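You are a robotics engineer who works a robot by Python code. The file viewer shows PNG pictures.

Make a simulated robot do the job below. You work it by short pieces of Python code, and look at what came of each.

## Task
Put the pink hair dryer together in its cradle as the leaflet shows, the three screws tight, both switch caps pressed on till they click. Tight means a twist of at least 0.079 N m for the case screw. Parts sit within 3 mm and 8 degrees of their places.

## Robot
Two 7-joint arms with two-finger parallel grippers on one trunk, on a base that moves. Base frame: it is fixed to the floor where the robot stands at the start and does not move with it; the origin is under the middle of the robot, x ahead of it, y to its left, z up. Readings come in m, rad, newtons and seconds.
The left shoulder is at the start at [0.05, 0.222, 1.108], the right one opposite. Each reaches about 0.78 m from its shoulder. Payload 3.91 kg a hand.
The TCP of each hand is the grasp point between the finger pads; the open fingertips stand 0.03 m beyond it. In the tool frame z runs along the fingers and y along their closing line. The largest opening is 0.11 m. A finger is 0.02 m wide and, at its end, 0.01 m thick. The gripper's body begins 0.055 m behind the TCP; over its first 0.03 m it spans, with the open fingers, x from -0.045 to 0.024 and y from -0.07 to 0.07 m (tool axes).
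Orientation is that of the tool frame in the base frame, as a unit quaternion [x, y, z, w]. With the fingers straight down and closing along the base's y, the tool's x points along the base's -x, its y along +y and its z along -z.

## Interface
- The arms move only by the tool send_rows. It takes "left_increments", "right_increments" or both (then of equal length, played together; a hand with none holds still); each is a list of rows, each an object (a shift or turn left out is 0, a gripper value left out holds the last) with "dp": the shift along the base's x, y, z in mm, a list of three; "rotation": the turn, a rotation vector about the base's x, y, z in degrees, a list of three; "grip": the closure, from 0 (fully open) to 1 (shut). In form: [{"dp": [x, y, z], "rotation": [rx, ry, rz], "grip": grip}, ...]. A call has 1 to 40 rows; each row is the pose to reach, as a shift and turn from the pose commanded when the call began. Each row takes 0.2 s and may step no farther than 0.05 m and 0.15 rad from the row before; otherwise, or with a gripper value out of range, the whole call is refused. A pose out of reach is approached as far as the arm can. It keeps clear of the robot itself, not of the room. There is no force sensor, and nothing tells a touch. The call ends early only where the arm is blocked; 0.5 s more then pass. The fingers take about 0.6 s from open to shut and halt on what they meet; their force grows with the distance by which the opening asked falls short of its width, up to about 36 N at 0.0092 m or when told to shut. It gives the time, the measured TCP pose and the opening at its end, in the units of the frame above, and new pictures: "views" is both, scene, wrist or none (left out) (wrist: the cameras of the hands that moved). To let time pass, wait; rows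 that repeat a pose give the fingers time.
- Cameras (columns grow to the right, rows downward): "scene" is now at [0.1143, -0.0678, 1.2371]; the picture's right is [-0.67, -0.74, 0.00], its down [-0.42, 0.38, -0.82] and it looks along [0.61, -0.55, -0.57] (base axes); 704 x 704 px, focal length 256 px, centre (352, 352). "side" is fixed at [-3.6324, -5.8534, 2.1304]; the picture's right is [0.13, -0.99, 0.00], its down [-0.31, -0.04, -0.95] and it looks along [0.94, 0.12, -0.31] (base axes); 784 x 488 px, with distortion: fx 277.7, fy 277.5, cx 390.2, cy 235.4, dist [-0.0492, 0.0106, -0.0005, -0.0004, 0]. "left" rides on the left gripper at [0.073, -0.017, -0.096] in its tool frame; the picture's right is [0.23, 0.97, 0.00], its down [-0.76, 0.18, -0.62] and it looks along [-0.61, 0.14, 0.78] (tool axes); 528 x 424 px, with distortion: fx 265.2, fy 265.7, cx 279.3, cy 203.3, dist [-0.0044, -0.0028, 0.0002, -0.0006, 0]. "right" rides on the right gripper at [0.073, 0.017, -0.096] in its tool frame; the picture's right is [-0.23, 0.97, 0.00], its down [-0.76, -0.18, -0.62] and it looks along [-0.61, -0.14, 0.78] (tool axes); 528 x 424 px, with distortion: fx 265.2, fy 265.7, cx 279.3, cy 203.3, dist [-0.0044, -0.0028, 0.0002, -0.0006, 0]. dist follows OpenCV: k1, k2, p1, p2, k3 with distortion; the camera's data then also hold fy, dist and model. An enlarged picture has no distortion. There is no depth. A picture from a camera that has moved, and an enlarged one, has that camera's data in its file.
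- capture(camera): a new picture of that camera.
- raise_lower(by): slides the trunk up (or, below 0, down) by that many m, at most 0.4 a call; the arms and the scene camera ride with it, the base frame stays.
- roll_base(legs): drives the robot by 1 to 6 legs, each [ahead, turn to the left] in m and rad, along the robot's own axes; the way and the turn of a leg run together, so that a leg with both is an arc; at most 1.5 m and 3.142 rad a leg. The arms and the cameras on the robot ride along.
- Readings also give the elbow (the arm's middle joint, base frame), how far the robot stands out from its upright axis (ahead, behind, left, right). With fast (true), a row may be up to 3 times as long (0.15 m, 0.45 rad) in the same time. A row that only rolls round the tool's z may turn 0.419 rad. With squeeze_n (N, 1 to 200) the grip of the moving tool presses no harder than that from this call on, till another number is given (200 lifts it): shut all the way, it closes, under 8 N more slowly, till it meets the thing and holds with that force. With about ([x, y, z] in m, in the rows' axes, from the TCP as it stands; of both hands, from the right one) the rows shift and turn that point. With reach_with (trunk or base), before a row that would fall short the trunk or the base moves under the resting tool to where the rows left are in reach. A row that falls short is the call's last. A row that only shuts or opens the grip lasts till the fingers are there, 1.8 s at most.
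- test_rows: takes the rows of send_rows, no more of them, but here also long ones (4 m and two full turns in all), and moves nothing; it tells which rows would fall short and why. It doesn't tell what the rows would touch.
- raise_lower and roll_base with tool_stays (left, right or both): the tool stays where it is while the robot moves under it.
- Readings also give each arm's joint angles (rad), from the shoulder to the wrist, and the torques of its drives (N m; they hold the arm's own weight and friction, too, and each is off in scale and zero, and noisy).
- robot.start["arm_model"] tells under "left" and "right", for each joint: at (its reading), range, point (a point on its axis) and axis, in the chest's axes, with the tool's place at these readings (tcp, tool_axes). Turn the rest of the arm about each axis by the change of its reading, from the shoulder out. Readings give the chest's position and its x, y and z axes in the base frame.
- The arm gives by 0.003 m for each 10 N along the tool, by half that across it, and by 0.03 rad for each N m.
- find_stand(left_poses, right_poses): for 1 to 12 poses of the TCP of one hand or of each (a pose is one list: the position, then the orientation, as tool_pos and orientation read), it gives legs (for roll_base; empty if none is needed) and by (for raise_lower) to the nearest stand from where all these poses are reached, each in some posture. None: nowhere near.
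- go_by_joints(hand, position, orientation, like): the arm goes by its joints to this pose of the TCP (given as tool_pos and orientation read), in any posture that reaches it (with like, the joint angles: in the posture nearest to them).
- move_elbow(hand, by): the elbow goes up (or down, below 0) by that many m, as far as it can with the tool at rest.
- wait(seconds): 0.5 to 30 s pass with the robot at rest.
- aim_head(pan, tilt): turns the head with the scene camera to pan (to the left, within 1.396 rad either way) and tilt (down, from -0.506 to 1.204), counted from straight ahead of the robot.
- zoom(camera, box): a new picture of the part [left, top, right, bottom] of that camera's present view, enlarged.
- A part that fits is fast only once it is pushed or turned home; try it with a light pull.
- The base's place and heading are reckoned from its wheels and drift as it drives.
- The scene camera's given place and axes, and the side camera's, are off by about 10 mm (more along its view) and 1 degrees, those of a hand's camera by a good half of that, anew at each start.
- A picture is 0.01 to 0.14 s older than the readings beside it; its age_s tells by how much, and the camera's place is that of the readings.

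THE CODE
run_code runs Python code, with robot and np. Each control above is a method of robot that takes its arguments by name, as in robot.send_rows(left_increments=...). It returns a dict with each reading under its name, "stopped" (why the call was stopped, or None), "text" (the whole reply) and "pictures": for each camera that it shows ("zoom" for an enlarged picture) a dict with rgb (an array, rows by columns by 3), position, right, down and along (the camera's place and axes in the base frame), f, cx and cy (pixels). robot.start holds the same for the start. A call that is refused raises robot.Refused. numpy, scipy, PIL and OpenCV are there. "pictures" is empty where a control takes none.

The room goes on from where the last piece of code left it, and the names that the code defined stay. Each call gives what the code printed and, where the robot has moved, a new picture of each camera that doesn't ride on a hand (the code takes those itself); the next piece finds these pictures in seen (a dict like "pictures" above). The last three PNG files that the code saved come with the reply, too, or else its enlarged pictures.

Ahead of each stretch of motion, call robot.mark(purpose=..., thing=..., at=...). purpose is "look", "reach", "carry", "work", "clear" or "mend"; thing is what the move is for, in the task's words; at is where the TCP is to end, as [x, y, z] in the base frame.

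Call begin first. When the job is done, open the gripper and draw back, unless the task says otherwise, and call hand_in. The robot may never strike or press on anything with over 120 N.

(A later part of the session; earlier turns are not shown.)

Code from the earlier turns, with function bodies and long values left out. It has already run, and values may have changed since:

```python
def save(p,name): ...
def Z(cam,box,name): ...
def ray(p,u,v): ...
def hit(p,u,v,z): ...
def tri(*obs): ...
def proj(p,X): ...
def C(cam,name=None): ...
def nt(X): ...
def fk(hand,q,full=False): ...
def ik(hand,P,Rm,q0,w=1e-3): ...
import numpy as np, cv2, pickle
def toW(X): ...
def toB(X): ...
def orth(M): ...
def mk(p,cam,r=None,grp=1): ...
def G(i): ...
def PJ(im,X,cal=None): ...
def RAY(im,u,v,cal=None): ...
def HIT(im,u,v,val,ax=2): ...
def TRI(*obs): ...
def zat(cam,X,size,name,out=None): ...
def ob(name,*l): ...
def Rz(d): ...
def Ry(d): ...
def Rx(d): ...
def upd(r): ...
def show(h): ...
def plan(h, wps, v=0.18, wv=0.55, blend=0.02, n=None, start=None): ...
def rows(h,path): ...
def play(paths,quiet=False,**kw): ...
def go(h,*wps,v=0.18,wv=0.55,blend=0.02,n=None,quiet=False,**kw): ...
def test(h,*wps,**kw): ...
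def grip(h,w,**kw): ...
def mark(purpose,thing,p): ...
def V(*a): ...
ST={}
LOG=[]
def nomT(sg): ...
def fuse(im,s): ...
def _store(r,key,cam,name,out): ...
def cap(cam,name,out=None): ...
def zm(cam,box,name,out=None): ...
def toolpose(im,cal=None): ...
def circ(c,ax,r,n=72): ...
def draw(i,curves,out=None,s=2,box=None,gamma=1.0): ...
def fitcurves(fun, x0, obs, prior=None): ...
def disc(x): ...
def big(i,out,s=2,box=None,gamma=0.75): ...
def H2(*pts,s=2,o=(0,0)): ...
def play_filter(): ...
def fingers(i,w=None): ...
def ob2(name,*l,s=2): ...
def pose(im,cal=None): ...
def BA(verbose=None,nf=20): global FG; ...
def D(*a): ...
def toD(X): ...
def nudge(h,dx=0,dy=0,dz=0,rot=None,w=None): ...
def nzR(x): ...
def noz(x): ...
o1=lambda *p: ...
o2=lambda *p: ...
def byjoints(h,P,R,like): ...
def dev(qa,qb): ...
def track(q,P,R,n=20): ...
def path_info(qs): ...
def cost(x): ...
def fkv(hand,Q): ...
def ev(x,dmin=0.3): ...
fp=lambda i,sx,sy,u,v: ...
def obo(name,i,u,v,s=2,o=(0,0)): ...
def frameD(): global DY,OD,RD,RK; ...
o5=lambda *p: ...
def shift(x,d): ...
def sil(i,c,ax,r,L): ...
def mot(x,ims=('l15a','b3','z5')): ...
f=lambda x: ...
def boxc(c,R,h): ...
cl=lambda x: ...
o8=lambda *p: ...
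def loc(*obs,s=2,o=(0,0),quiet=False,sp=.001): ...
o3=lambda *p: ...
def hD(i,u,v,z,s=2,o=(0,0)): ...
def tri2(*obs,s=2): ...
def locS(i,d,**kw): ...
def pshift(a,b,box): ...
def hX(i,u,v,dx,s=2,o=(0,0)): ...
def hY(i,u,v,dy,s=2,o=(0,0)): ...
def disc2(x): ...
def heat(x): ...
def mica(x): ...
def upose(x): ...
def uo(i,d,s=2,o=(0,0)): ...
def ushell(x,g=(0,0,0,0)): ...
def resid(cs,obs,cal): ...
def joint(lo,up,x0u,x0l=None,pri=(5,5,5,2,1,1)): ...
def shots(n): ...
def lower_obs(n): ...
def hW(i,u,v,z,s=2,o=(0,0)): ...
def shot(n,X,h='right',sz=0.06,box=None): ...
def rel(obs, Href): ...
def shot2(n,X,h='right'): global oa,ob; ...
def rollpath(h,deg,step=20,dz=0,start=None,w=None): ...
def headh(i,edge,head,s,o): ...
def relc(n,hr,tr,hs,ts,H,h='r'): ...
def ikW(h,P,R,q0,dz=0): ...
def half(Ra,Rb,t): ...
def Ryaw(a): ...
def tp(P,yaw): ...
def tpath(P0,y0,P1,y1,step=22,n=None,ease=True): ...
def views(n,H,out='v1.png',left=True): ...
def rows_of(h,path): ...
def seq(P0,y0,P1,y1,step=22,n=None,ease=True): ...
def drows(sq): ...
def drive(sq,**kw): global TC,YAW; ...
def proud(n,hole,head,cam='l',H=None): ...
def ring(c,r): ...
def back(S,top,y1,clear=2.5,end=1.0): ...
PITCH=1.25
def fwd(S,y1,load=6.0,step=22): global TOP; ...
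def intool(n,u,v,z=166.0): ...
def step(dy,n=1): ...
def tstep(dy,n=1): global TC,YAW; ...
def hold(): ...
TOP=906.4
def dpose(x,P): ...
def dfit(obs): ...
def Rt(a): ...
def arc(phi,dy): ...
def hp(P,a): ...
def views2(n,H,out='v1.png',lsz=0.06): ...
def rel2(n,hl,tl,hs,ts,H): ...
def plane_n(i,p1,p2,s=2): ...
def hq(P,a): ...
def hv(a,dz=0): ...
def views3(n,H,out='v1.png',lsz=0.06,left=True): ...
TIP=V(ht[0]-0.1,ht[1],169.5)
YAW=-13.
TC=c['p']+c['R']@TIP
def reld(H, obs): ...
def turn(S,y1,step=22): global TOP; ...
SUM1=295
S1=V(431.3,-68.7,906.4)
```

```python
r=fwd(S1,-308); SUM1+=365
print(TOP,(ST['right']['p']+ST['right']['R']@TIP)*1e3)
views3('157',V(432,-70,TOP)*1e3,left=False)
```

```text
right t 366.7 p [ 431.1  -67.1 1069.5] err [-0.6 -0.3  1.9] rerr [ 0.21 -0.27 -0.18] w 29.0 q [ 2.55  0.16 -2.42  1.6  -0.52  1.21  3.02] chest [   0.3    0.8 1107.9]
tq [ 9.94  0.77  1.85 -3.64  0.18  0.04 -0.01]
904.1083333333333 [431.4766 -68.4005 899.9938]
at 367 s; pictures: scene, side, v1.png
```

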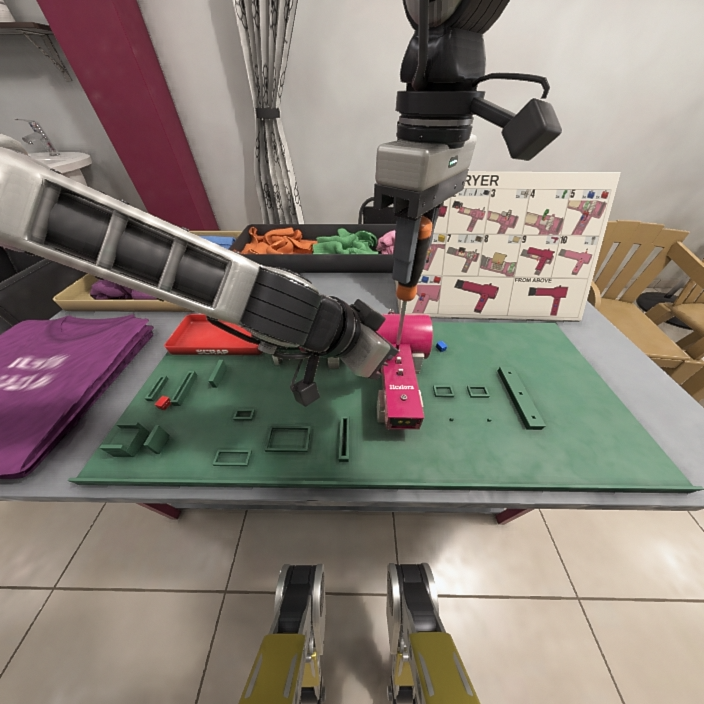

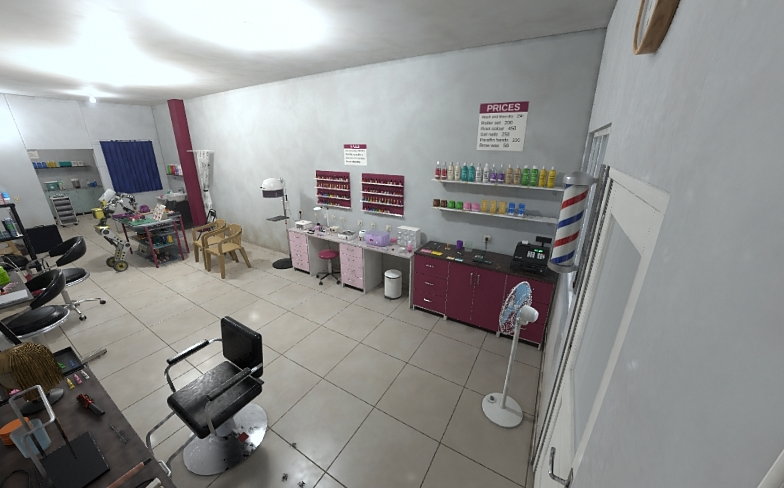

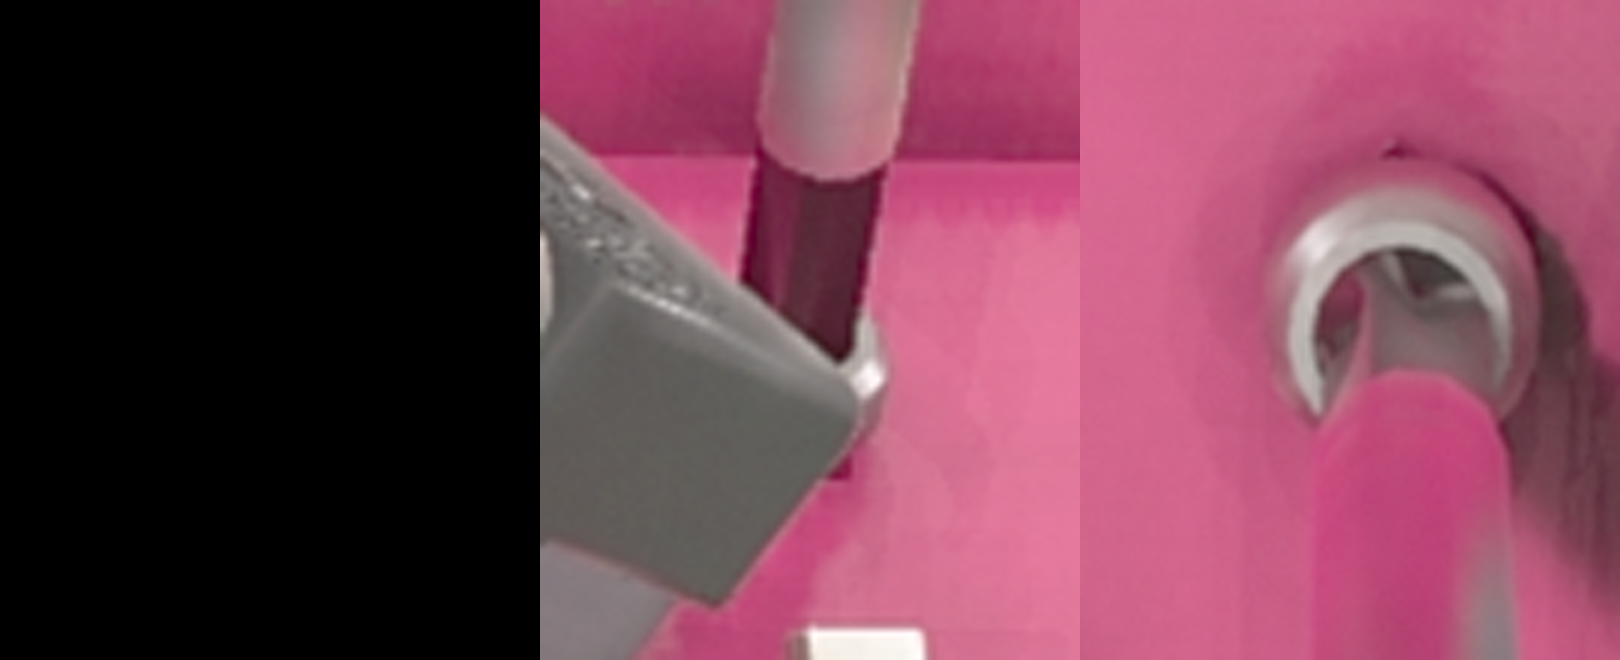

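```python
r=back(S1,TOP,57)
print(TOP,(ST['right']['p']+ST['right']['R']@TIP)*1e3)
views3('158',V(432,-70,TOP)*1e3,left=False)
```

```text
right t 371.1 p [ 432.1  -66.9 1074.5] err [ 0.5 -0.2 -0.1] rerr [ 0.07 -0.09 -0.07] w 29.0 q [ 1.89  0.42 -1.47  1.58 -1.27  1.78 -2.92] chest [   0.     1.5 1105.5]
tq [13.24  0.56  5.36 -1.53  0.03 -0.08  0.  ]
904.1083333333333 [432.0086 -68.671  904.9974]
at 371 s; pictures: scene, side, v1.png
```

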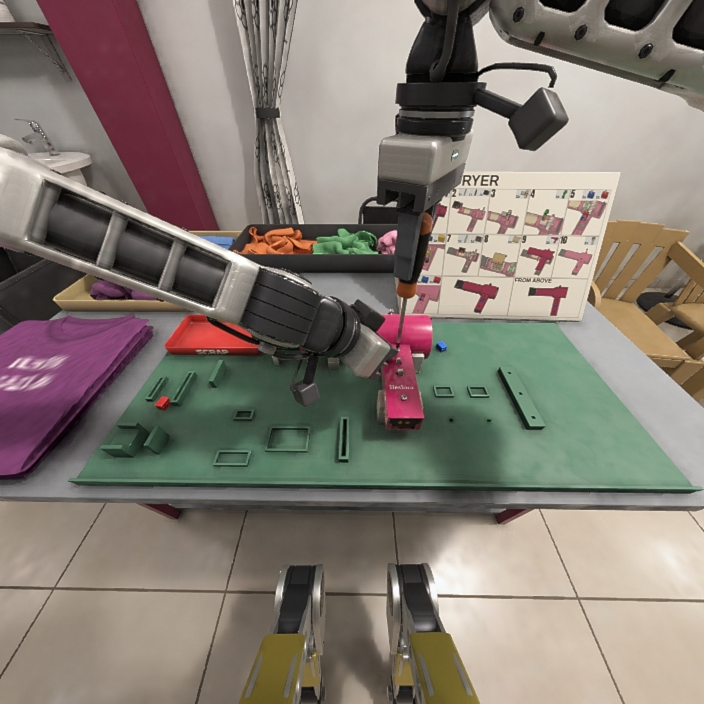

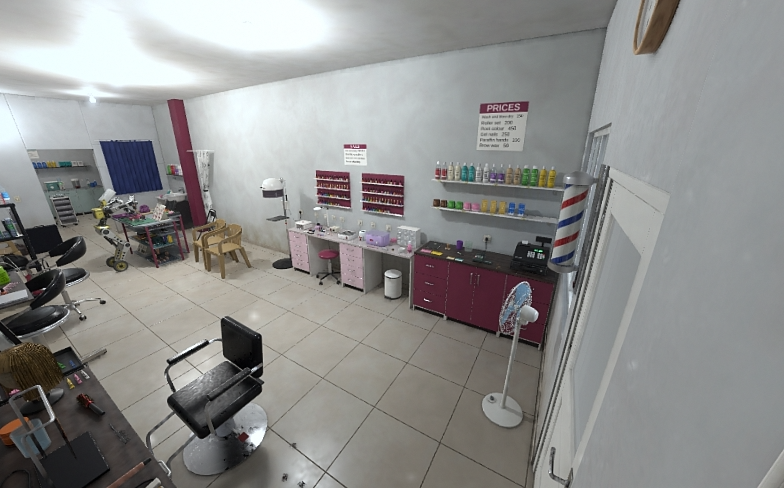

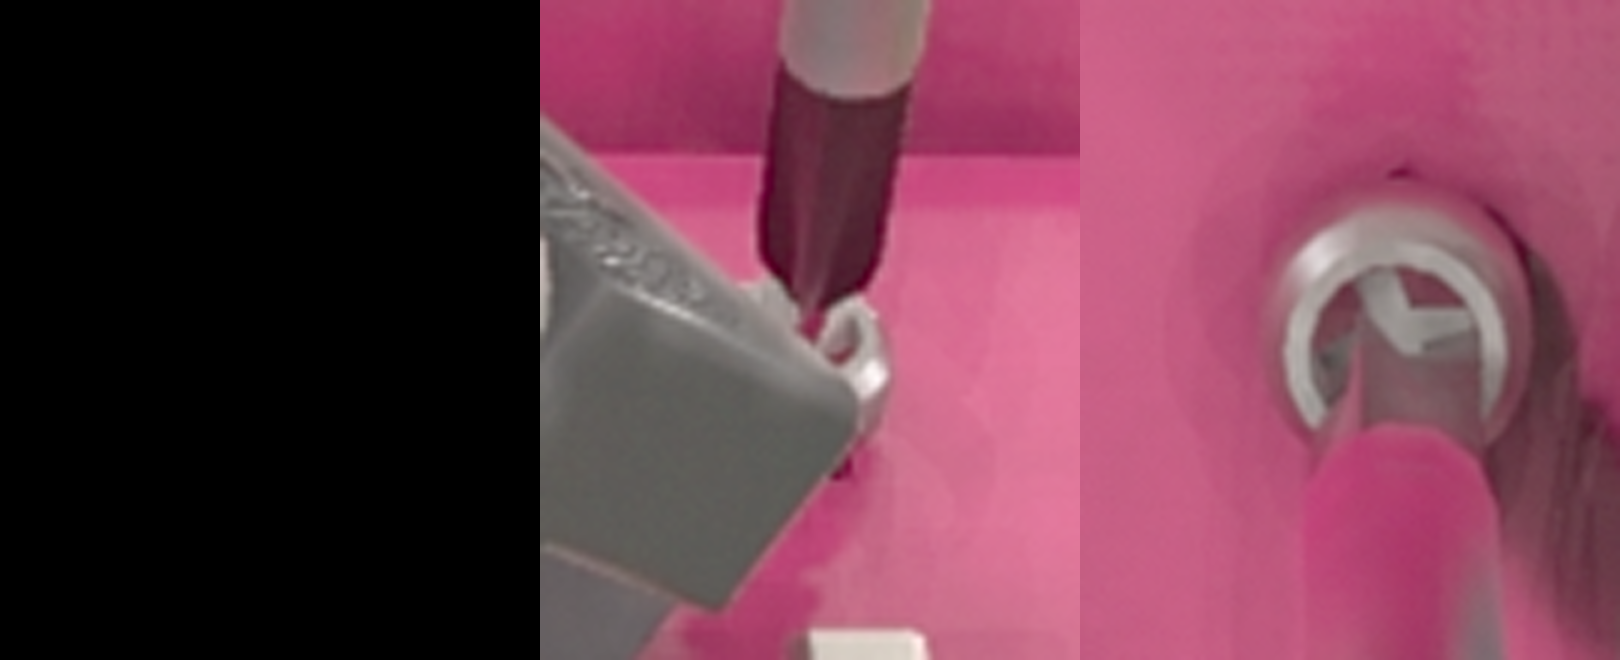

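```python
r=fwd(S1,-308); SUM1+=365
print(TOP,SUM1,(ST['right']['p']+ST['right']['R']@TIP)*1e3)
views3('159',V(432,-70,TOP)*1e3,left=False)
```

```text
right t 375.9 p [ 430.3  -67.7 1069.1] err [-1.5 -0.9  2.8] rerr [ 0.21 -0.27 -0.29] w 29.0 q [ 2.55  0.16 -2.42  1.6  -0.52  1.2   3.02] chest [  -0.3    1.6 1105.5]
tq [ 9.93  0.84  1.93 -3.59  0.18  0.03 -0.02]
902.8409722222223 1025 [430.6282 -68.9704 899.5938]
at 376 s; pictures: scene, side, v1.png
```

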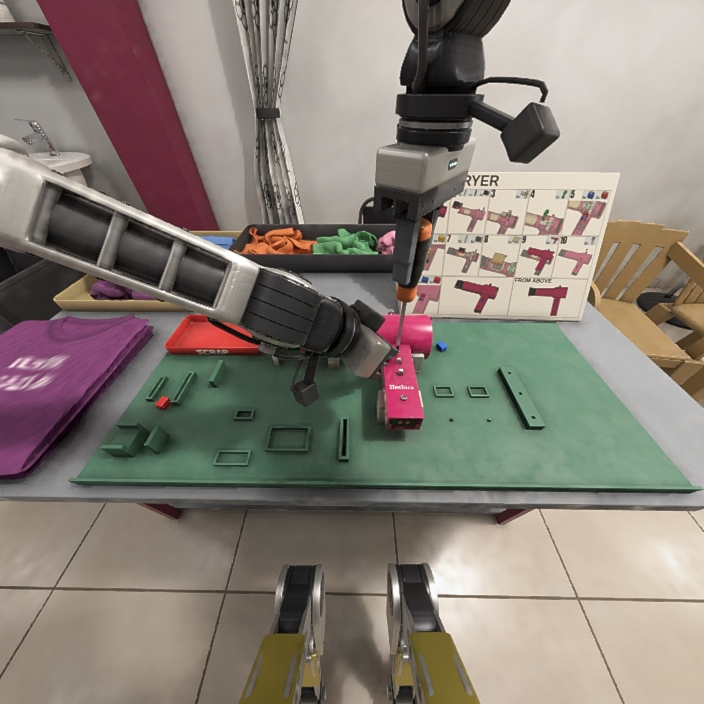

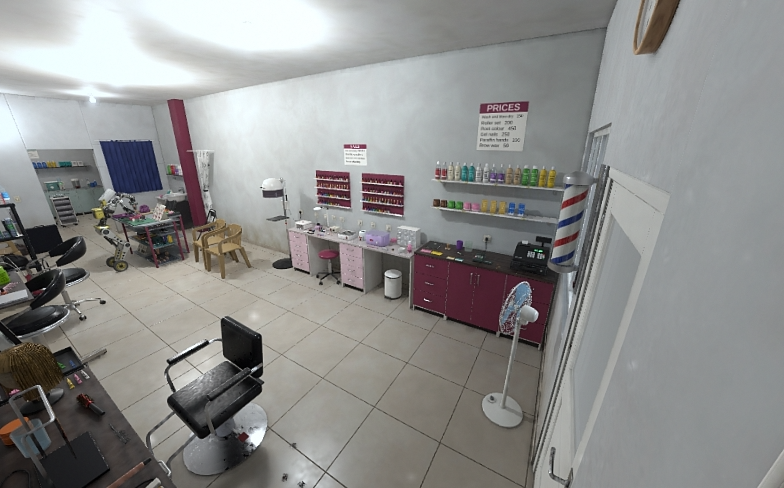

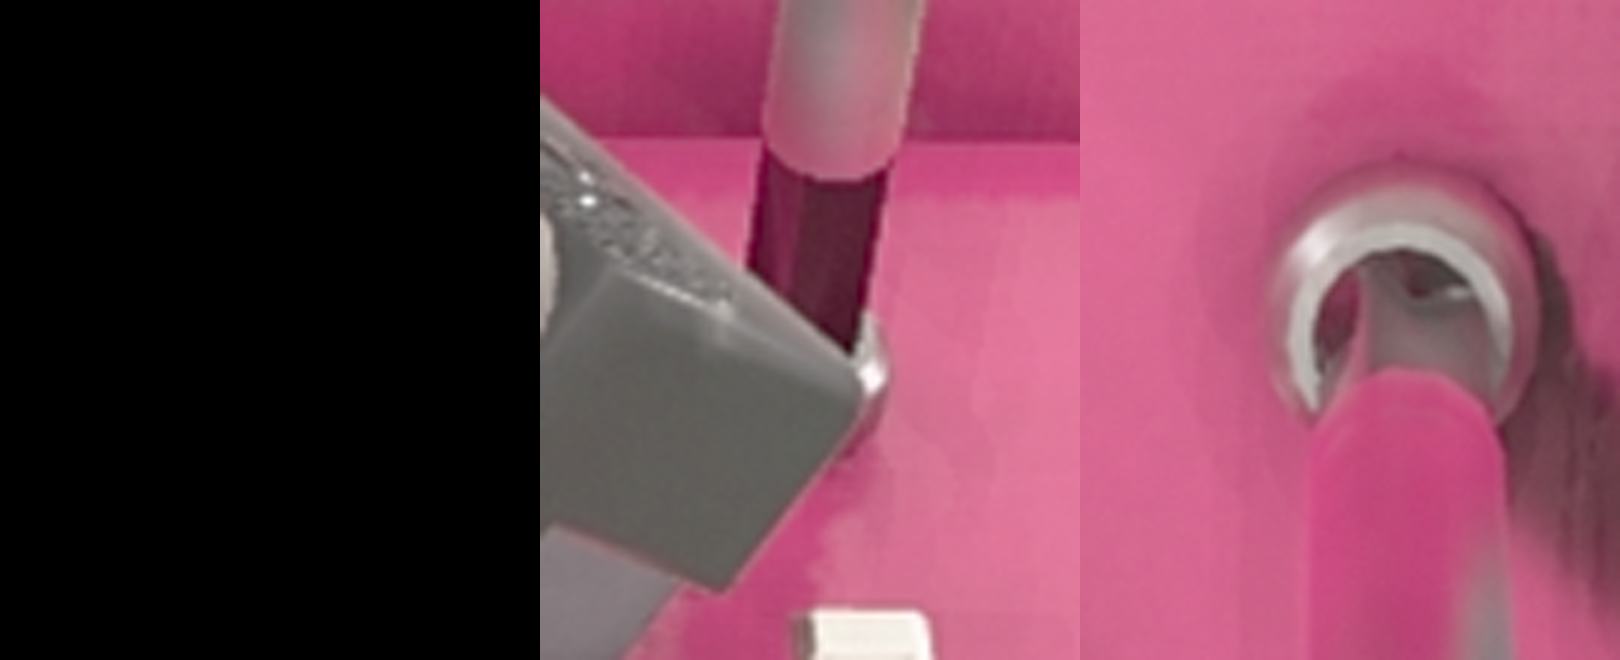

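```python
r=back(S1,TOP,56)
print(TOP,(ST['right']['p']+ST['right']['R']@TIP)*1e3)
views3('160',V(432,-70,TOP)*1e3,left=False)
```

```text
right t 380.4 p [ 430.2  -66.4 1073.1] err [-1.4  0.3 -0.2] rerr [ 0.07 -0.09 -0.01] w 29.0 q [ 1.89  0.42 -1.48  1.59 -1.27  1.78 -2.9 ] chest [   0.1   -0.2 1107.1]
tq [14.06 -0.37  5.38 -1.89  0.08  0.06 -0.01]
902.8409722222223 [430.1314 -68.1393 903.5973]
at 380 s; pictures: scene, side, v1.png
```

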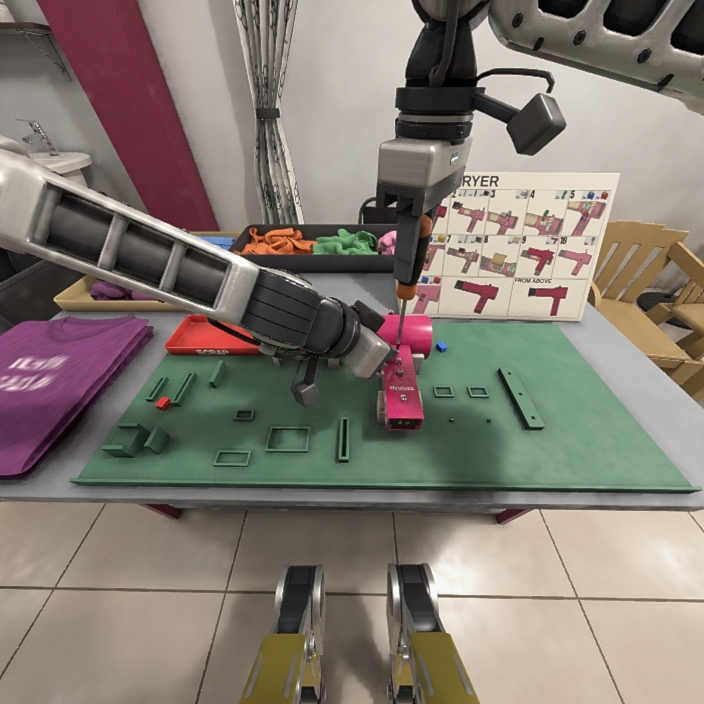

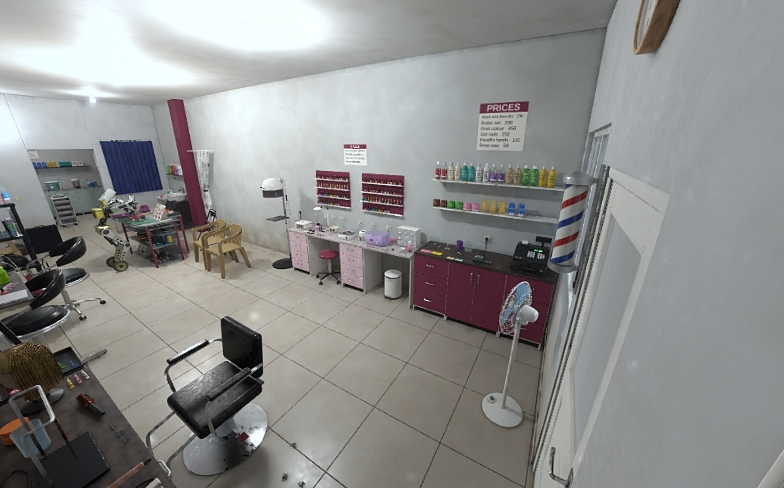

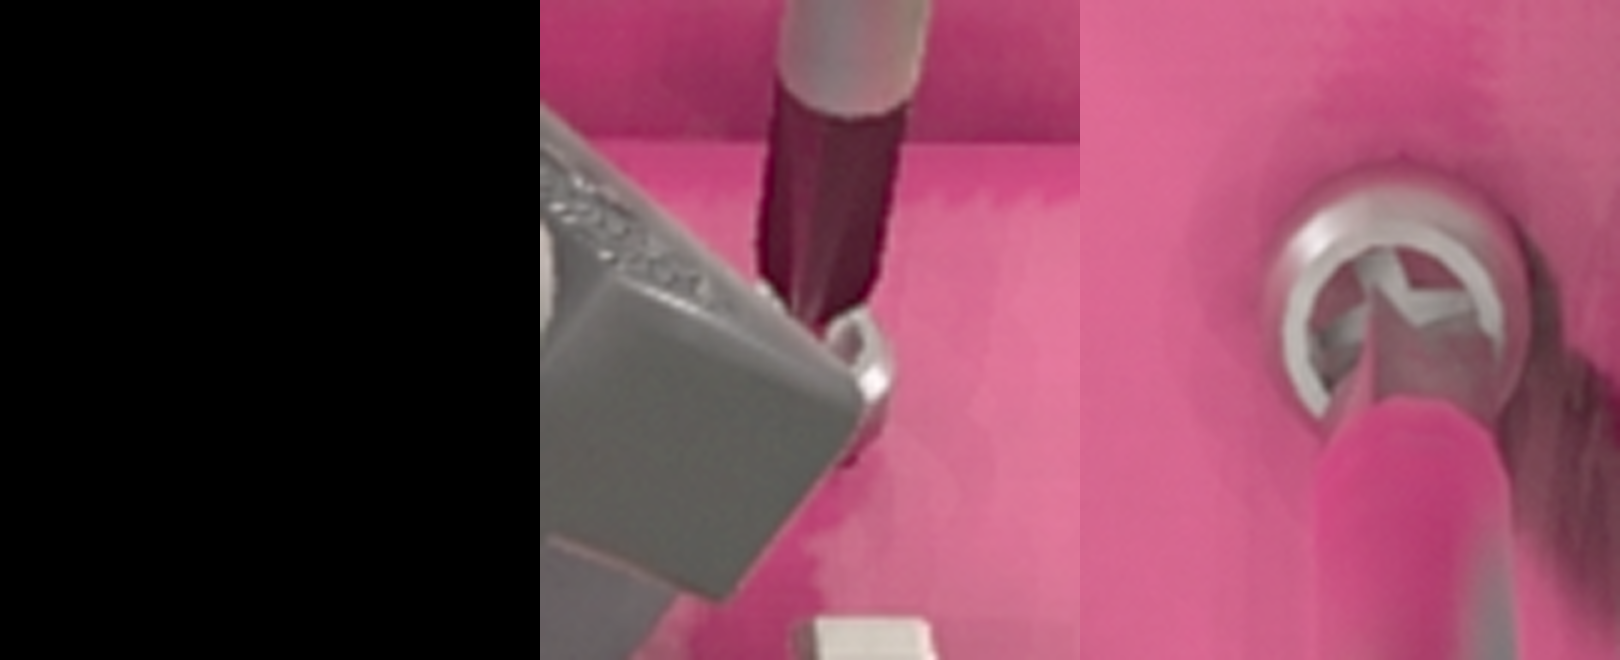

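```python
r=fwd(S1,-258); SUM1+=56+258
print(TOP,SUM1,(ST['right']['p']+ST['right']['R']@TIP)*1e3)
views3('161',V(432,-70,TOP)*1e3,left=False)
```

```text
right t 384.8 p [ 431.   -67.7 1068. ] err [ 0.8 -0.6  2.7] rerr [ 0.21  0.15 -0.38] w 29.0 q [ 2.41  0.28 -2.21  1.6  -0.75  1.31  2.31] chest [  -0.2    0.  1107.1]
tq [10.58 -0.11  2.57 -3.44  0.01 -0.27 -0.01]
901.7506944444444 1339 [431.692  -68.6941 898.4928]
at 385 s; pictures: scene, side, v1.png
```

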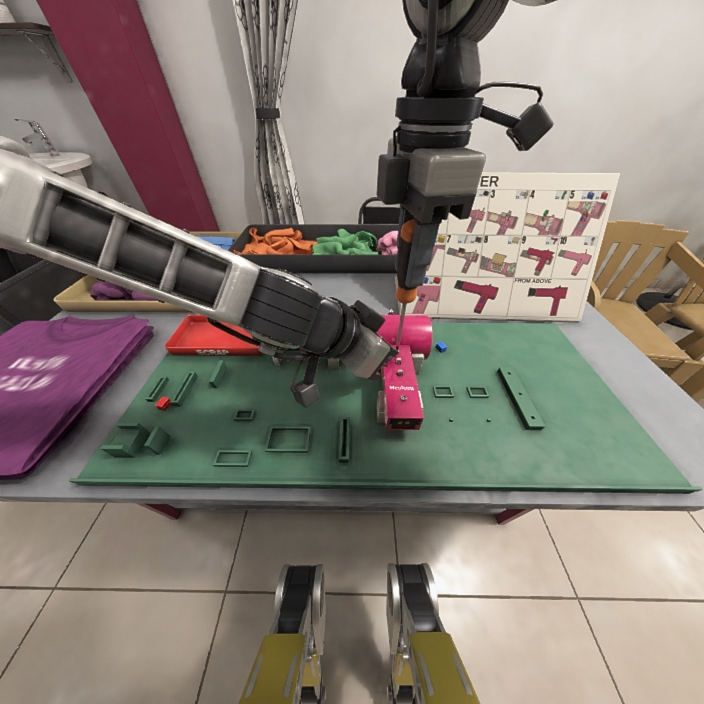

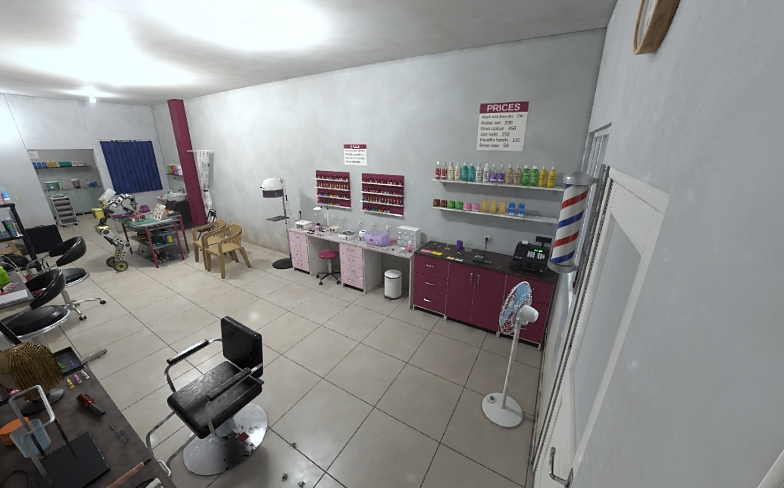

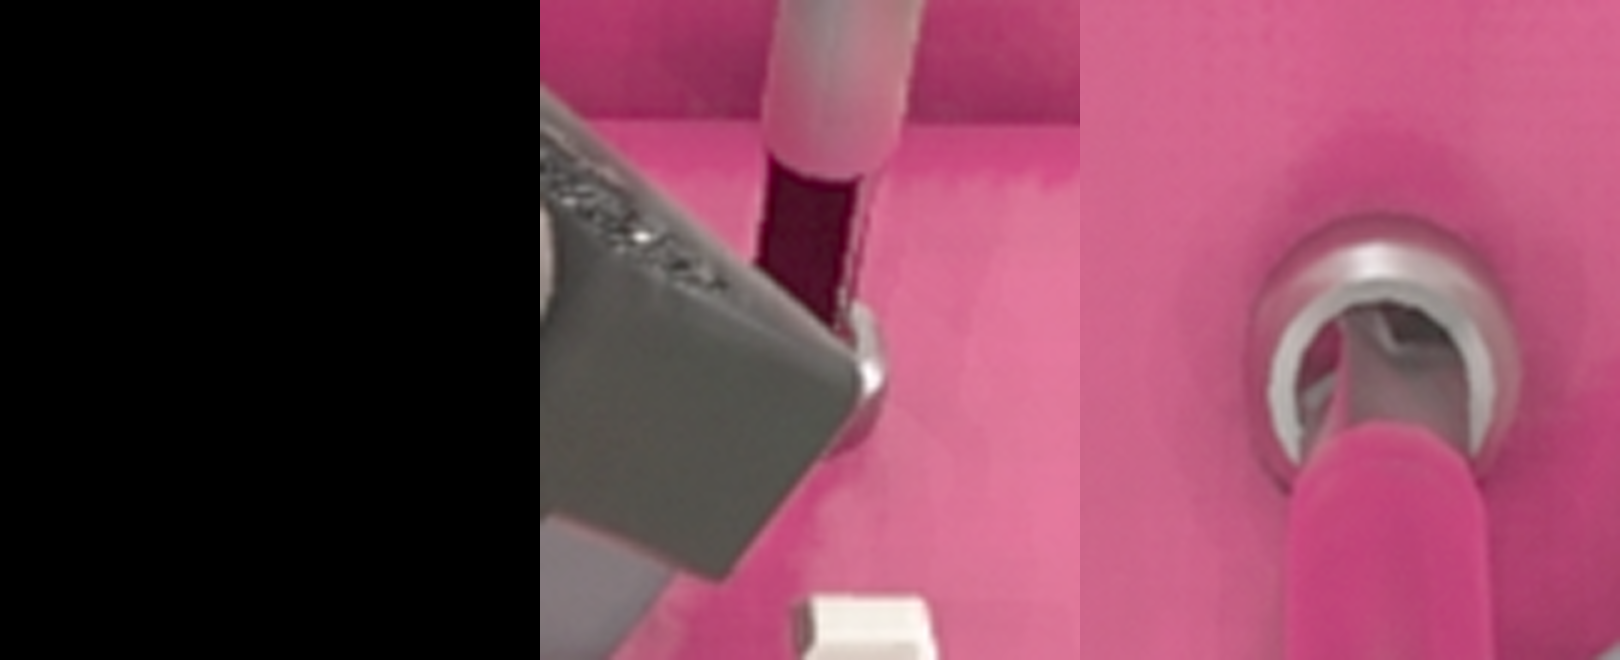

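```python
def tighten(ymin,first=12):
    t=tstep(first); tot=first
    while t<0.135 and YAW>ymin:
        d=10 if t<0.03 else float(np.clip((0.165-t)/0.008,3,9))
        d=min(d,YAW-ymin)
        t=tstep(d); tot+=d
    return tot
SUM1+=tighten(-310,14); print(SUM1)
views3('162',V(432,-70,901.6)*1e3,left=False)
```

```text
yaw -272.0 tq7 0.01 rerr [ 0.03 -0.16 -0.42] zerr 2.2 w 29.0 None
yaw -282.0 tq7 0.04 rerr [ 0.18 -0.15 -0.23] zerr 2.2 w 29.0 None
yaw -291.0 tq7 0.12 rerr [ 0.25 -0.24 -0.21] zerr 2.2 w 29.0 None
yaw -296.625 tq7 0.19 rerr [ 0.23 -0.25  0.12] zerr 1.6 w 29.0 None
1377.625
at 387 s; pictures: scene, side, v1.png
```

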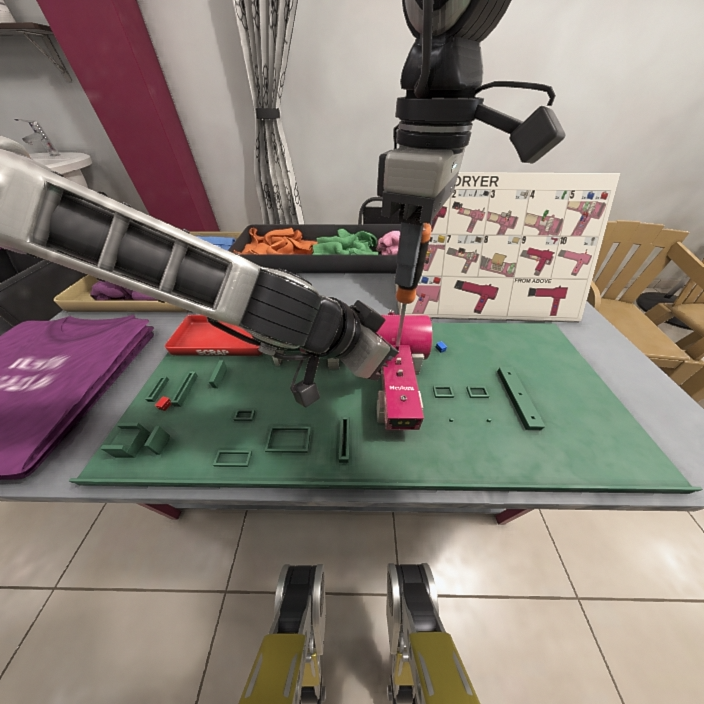

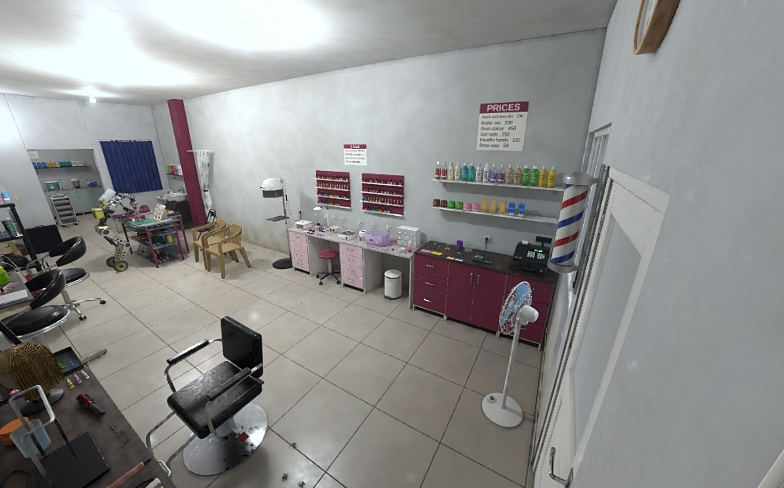

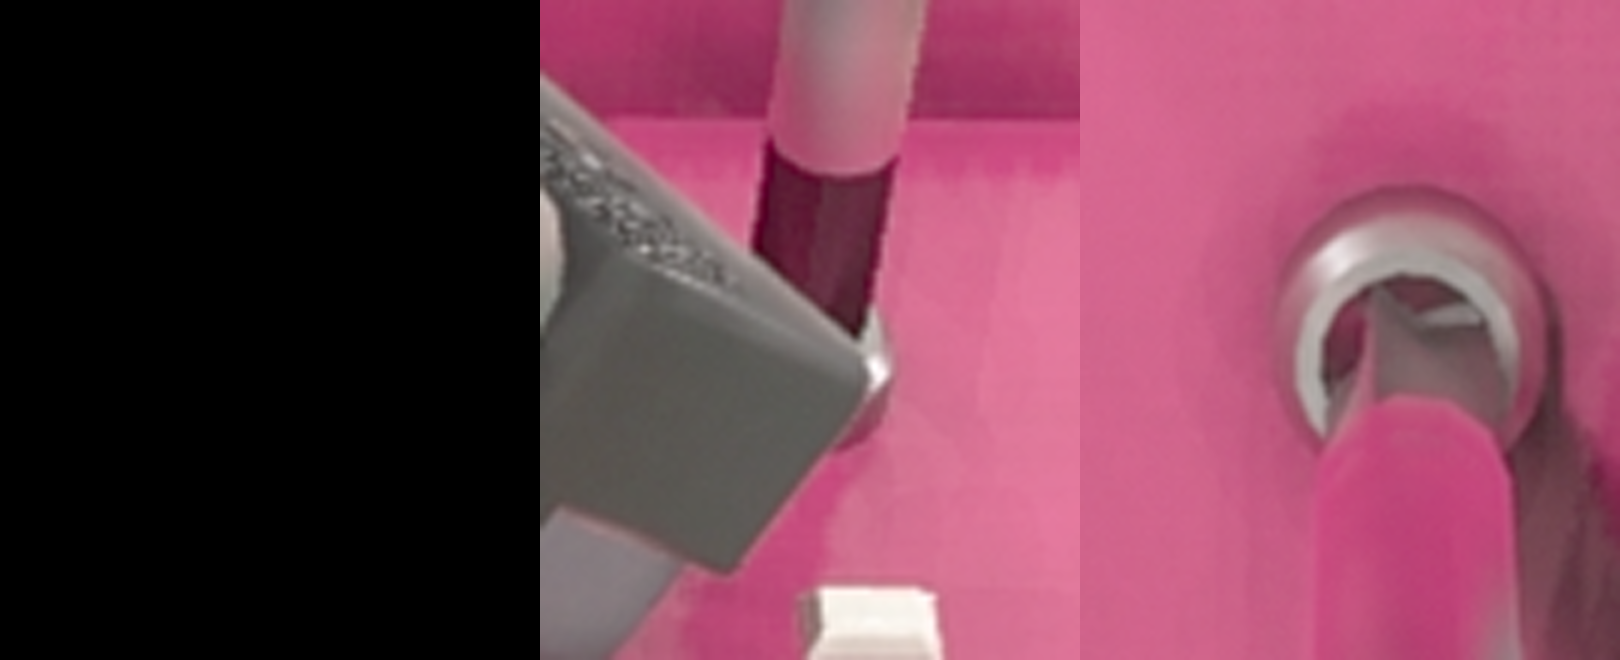

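```python
mark('clear','screwdriver out of the upper handle screw',tp(np.r_[TC[:2],0.911],YAW)['p'])
y=YAW+1.0
r=drive([(TC.copy(),y),(TC+V(0,0,4),y),(TC+V(0,0,9),y),(TC+V(0,0,15),y)])
print((ST['right']['p']+ST['right']['R']@TIP)*1e3); show('left')
views3('163',V(432,-70,903)*1e3,left=False)
zm('scene',[340,305,465,430],'s163b'); big('s163b','v2.png',s=2)
```

```text
right t 388.4 p [ 430.1  -67.3 1081.8] err [-1.2 -0.6  1.5] rerr [ 0.16 -0.17 -0.26] w 29.0 q [ 2.5   0.21 -2.32  1.57 -0.61  1.28  2.87] chest [   0.1   -0.1 1107.1]
tq [11.19  1.29  3.42 -4.69  0.1   0.1  -0.1 ]
[430.5818 -68.8082 912.2957]
left t 388.4 p [410.  -39.6 926.5] err [ 0.1 -0.7  3.3] rerr [-0.45 -0.24 -0.05] w 0.0 q [ 1.92  0.41 -2.11  2.11 -2.36  0.57 -1.87] chest [   0.1   -0.1 1107.1]
at 388 s; pictures: scene, side, v1.png, v2.png
```

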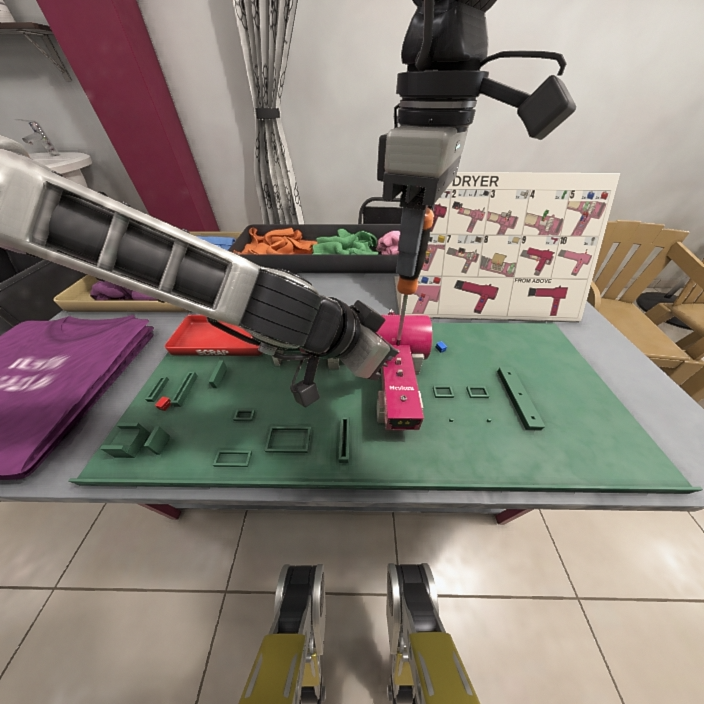

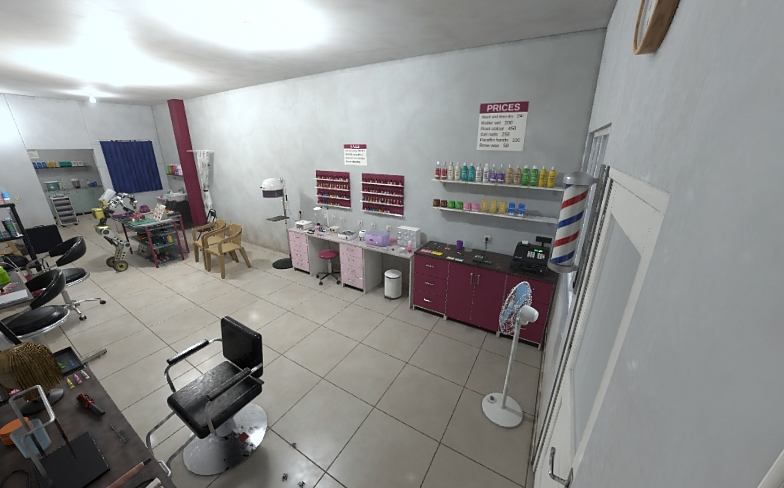

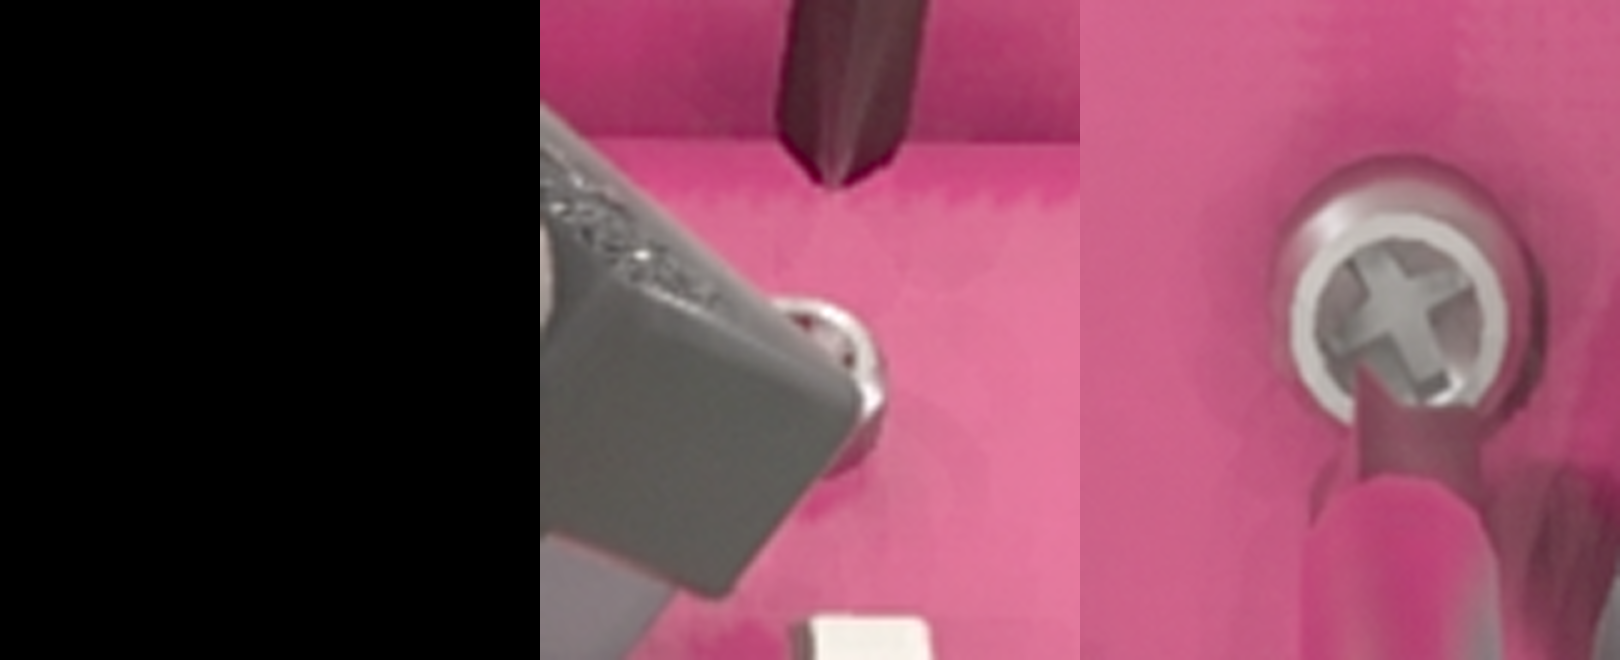

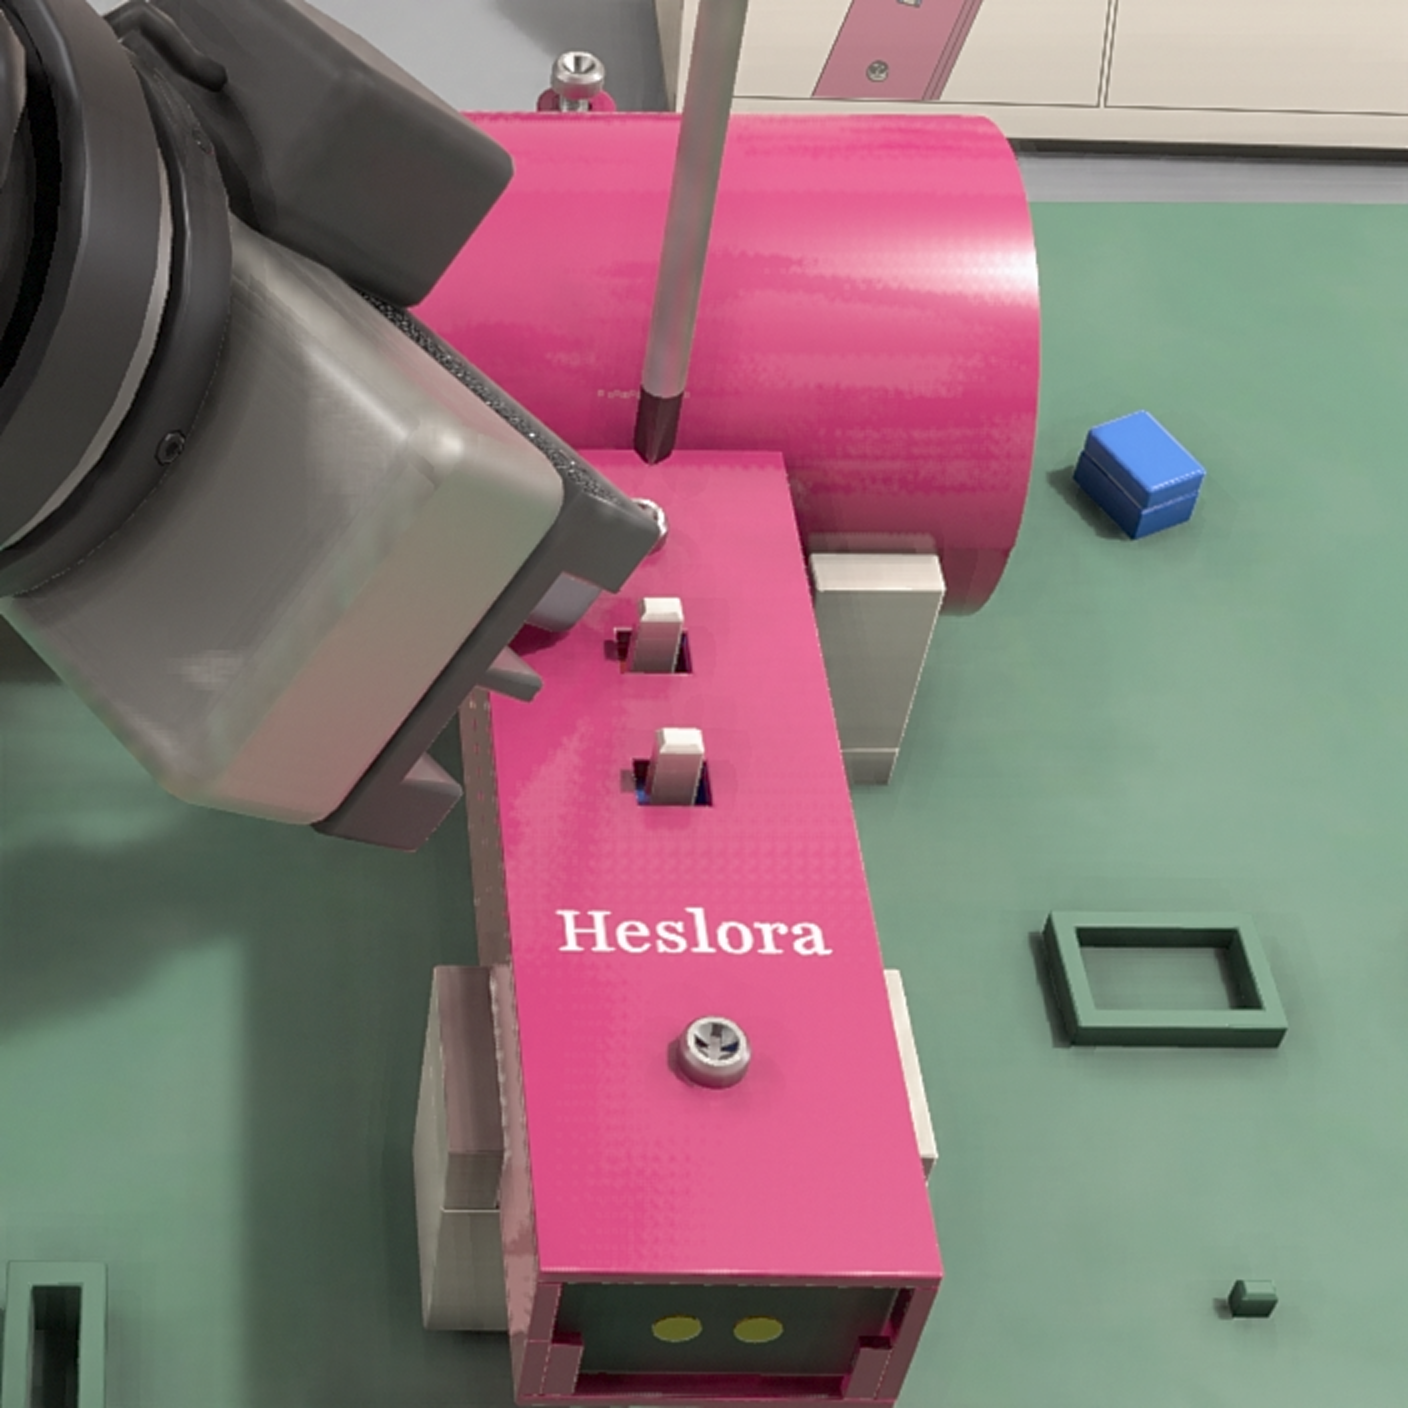

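```python
print(hW('s163b',578,66,906.8), hW('s163b',714,1038,901.5), hW('s163b',659,604,907.4), hW('s163b',679,736,907.4))
def curve(pts,y0,y1,n):
    from scipy.interpolate import PchipInterpolator
    pts=np.array(pts); s=np.r_[0,np.cumsum(np.linalg.norm(np.diff(pts,axis=0),axis=1))]; s/=s[-1]
    f=PchipInterpolator(s,pts); a=np.r_[0.5,np.ones(n-2),0.5]; a=np.cumsum(a)/a.sum()
    return [(f(t),y0+(y1-y0)*t) for t in a]
PE=V(534.3,-70.2,912)
sq=curve([TC,V(436,-69,925),V(455,-69.5,935),V(490,-70,938),V(522,-70,933),V(533,-70.2,922),PE],YAW,-13,14)
for P,y in sq: print((P*1e3).round(1),round(y,1))
print(robot.test_rows(right_increments=drows(sq))['text'][:300])
for ylo in [-300,-310,-320,-330,-340]:
    print(ylo,robot.test_rows(right_increments=drows(sq+seq(PE,-13,PE-V(0,0,12),ylo)))['text'][:160])
for yhi in [30,40,47,55,62]:
    print(yhi,robot.test_rows(right_increments=drows(sq+seq(PE,-13,PE,yhi)))['text'][:160])
```

```text
[535.1896 -71.5702 906.8   ] [340.3659 -66.7788 901.5   ] [409.1294 -68.3941 907.4   ] [384.8886 -67.8267 907.4   ]
[432.2 -68.8 916.3] -284.8
[436. -69. 925.] -263.0
[443.4 -69.2 930.9] -241.3
[453.5 -69.5 934.7] -219.5
[463.1 -69.7 936.2] -197.8
[473.1 -69.8 937.2] -176.1
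[483.2 -70.  937.9] -154.3
[493.2 -70.  937.9] -132.6
[503.6 -70.  937.1] -110.8
[513.7 -70.  935.3] -89.1
[522.6 -70.  932.8] -67.4
[530.8 -70.2 926.2] -45.6
[533.9 -70.2 917.3] -23.9
[534.3 -70.2 912. ] -13.0
every row is in reach
-300 every row is in reach
-310 every row is in reach
-320 every row is in reach
-330 right hand would fall short: row 30 (row 30: joint 3, 7 at its end (1 is at the shoulder); short by 0.002 m and 0.122 rad; another posture of the arm reaches th
-340 right hand would fall short: row 29, 30 (row 29: joint 3, 7 at its end (1 is at the shoulder); short by 0.001 m and 0.105 rad; another posture of the arm reache
30 every row is in reach
40 every row is in reach
47 right hand would fall short: row 18 (row 18: joint 7 at its end (1 is at the shoulder); short by 0.001 m and 0.105 rad; another posture of the arm reaches the l
55 right hand would fall short: row 18, 19 (row 18: joint 7 at its end (1 is at the shoulder); short by 0.0 m and 0.105 rad; another posture of the arm reaches the
62 right hand would fall short: row 18, 19 (row 18: joint 7 at its end (1 is at the shoulder); short by 0.001 m and 0.209 rad; another posture of the arm reaches t
at 388 s; pictures: scene, side
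```

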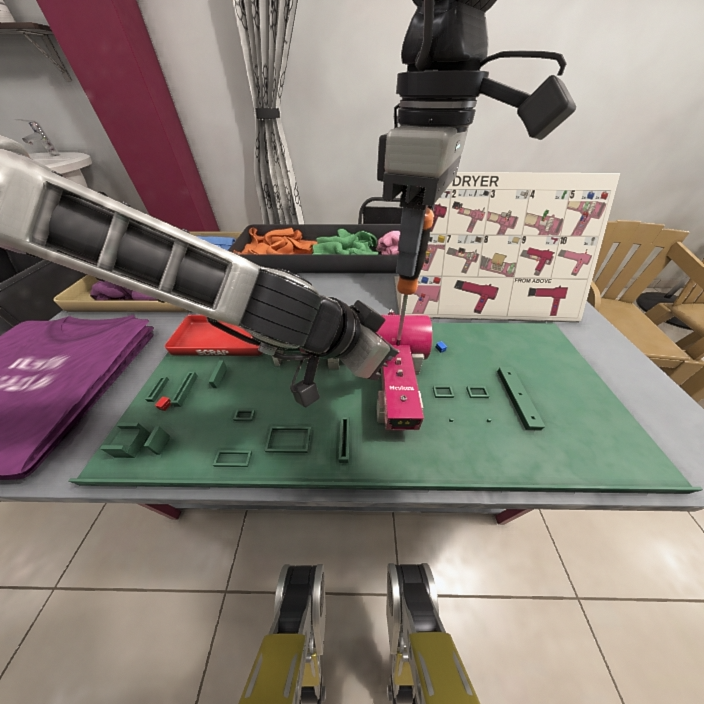

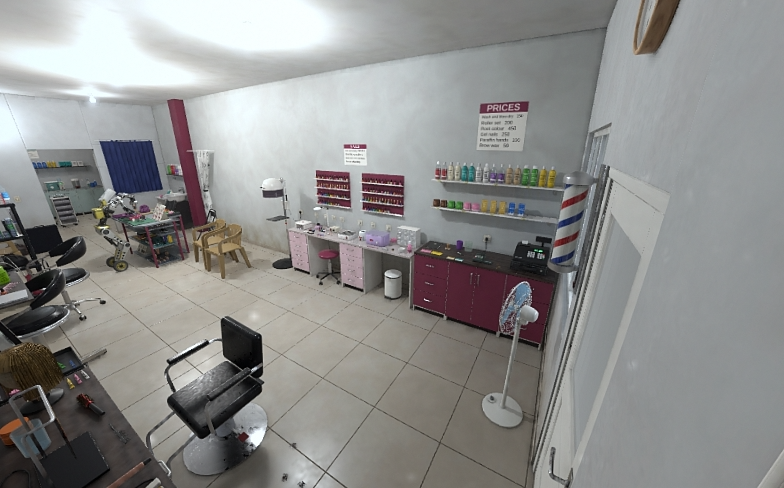

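```python
mark('reach','ear screw on the barrel, with the screwdriver',tp(PE,-13)['p'])
PE=V(534.3,-70.2,910.5)
sq=curve([TC,V(436,-69,925),V(455,-69.5,935),V(490,-70,938),V(522,-70,933),V(533,-70.2,922),V(534.3,-70.2,913)],YAW,-13,14)+[(PE,-13)]
r=drive(sq); TOP=906.8
print((ST['right']['p']+ST['right']['R']@TIP)*1e3)
views3('164',V(535,-71,906.8)*1e3,left=False)
big('r164','v2.png',s=2); big('s164','v3.png',s=2)
```

```text
Traceback (most recent call last):
  File "code271", line 5, in <module>
    r=drive(sq); TOP=906.8
  File "code219", line 10, in drive
    r=robot.send_rows(right_increments=drows(sq),**kw); upd(r); LOG.append(r['text'])
Refused: row 1 steps farther than a row can; nothing moved
at 388 s; pictures: scene, side
```

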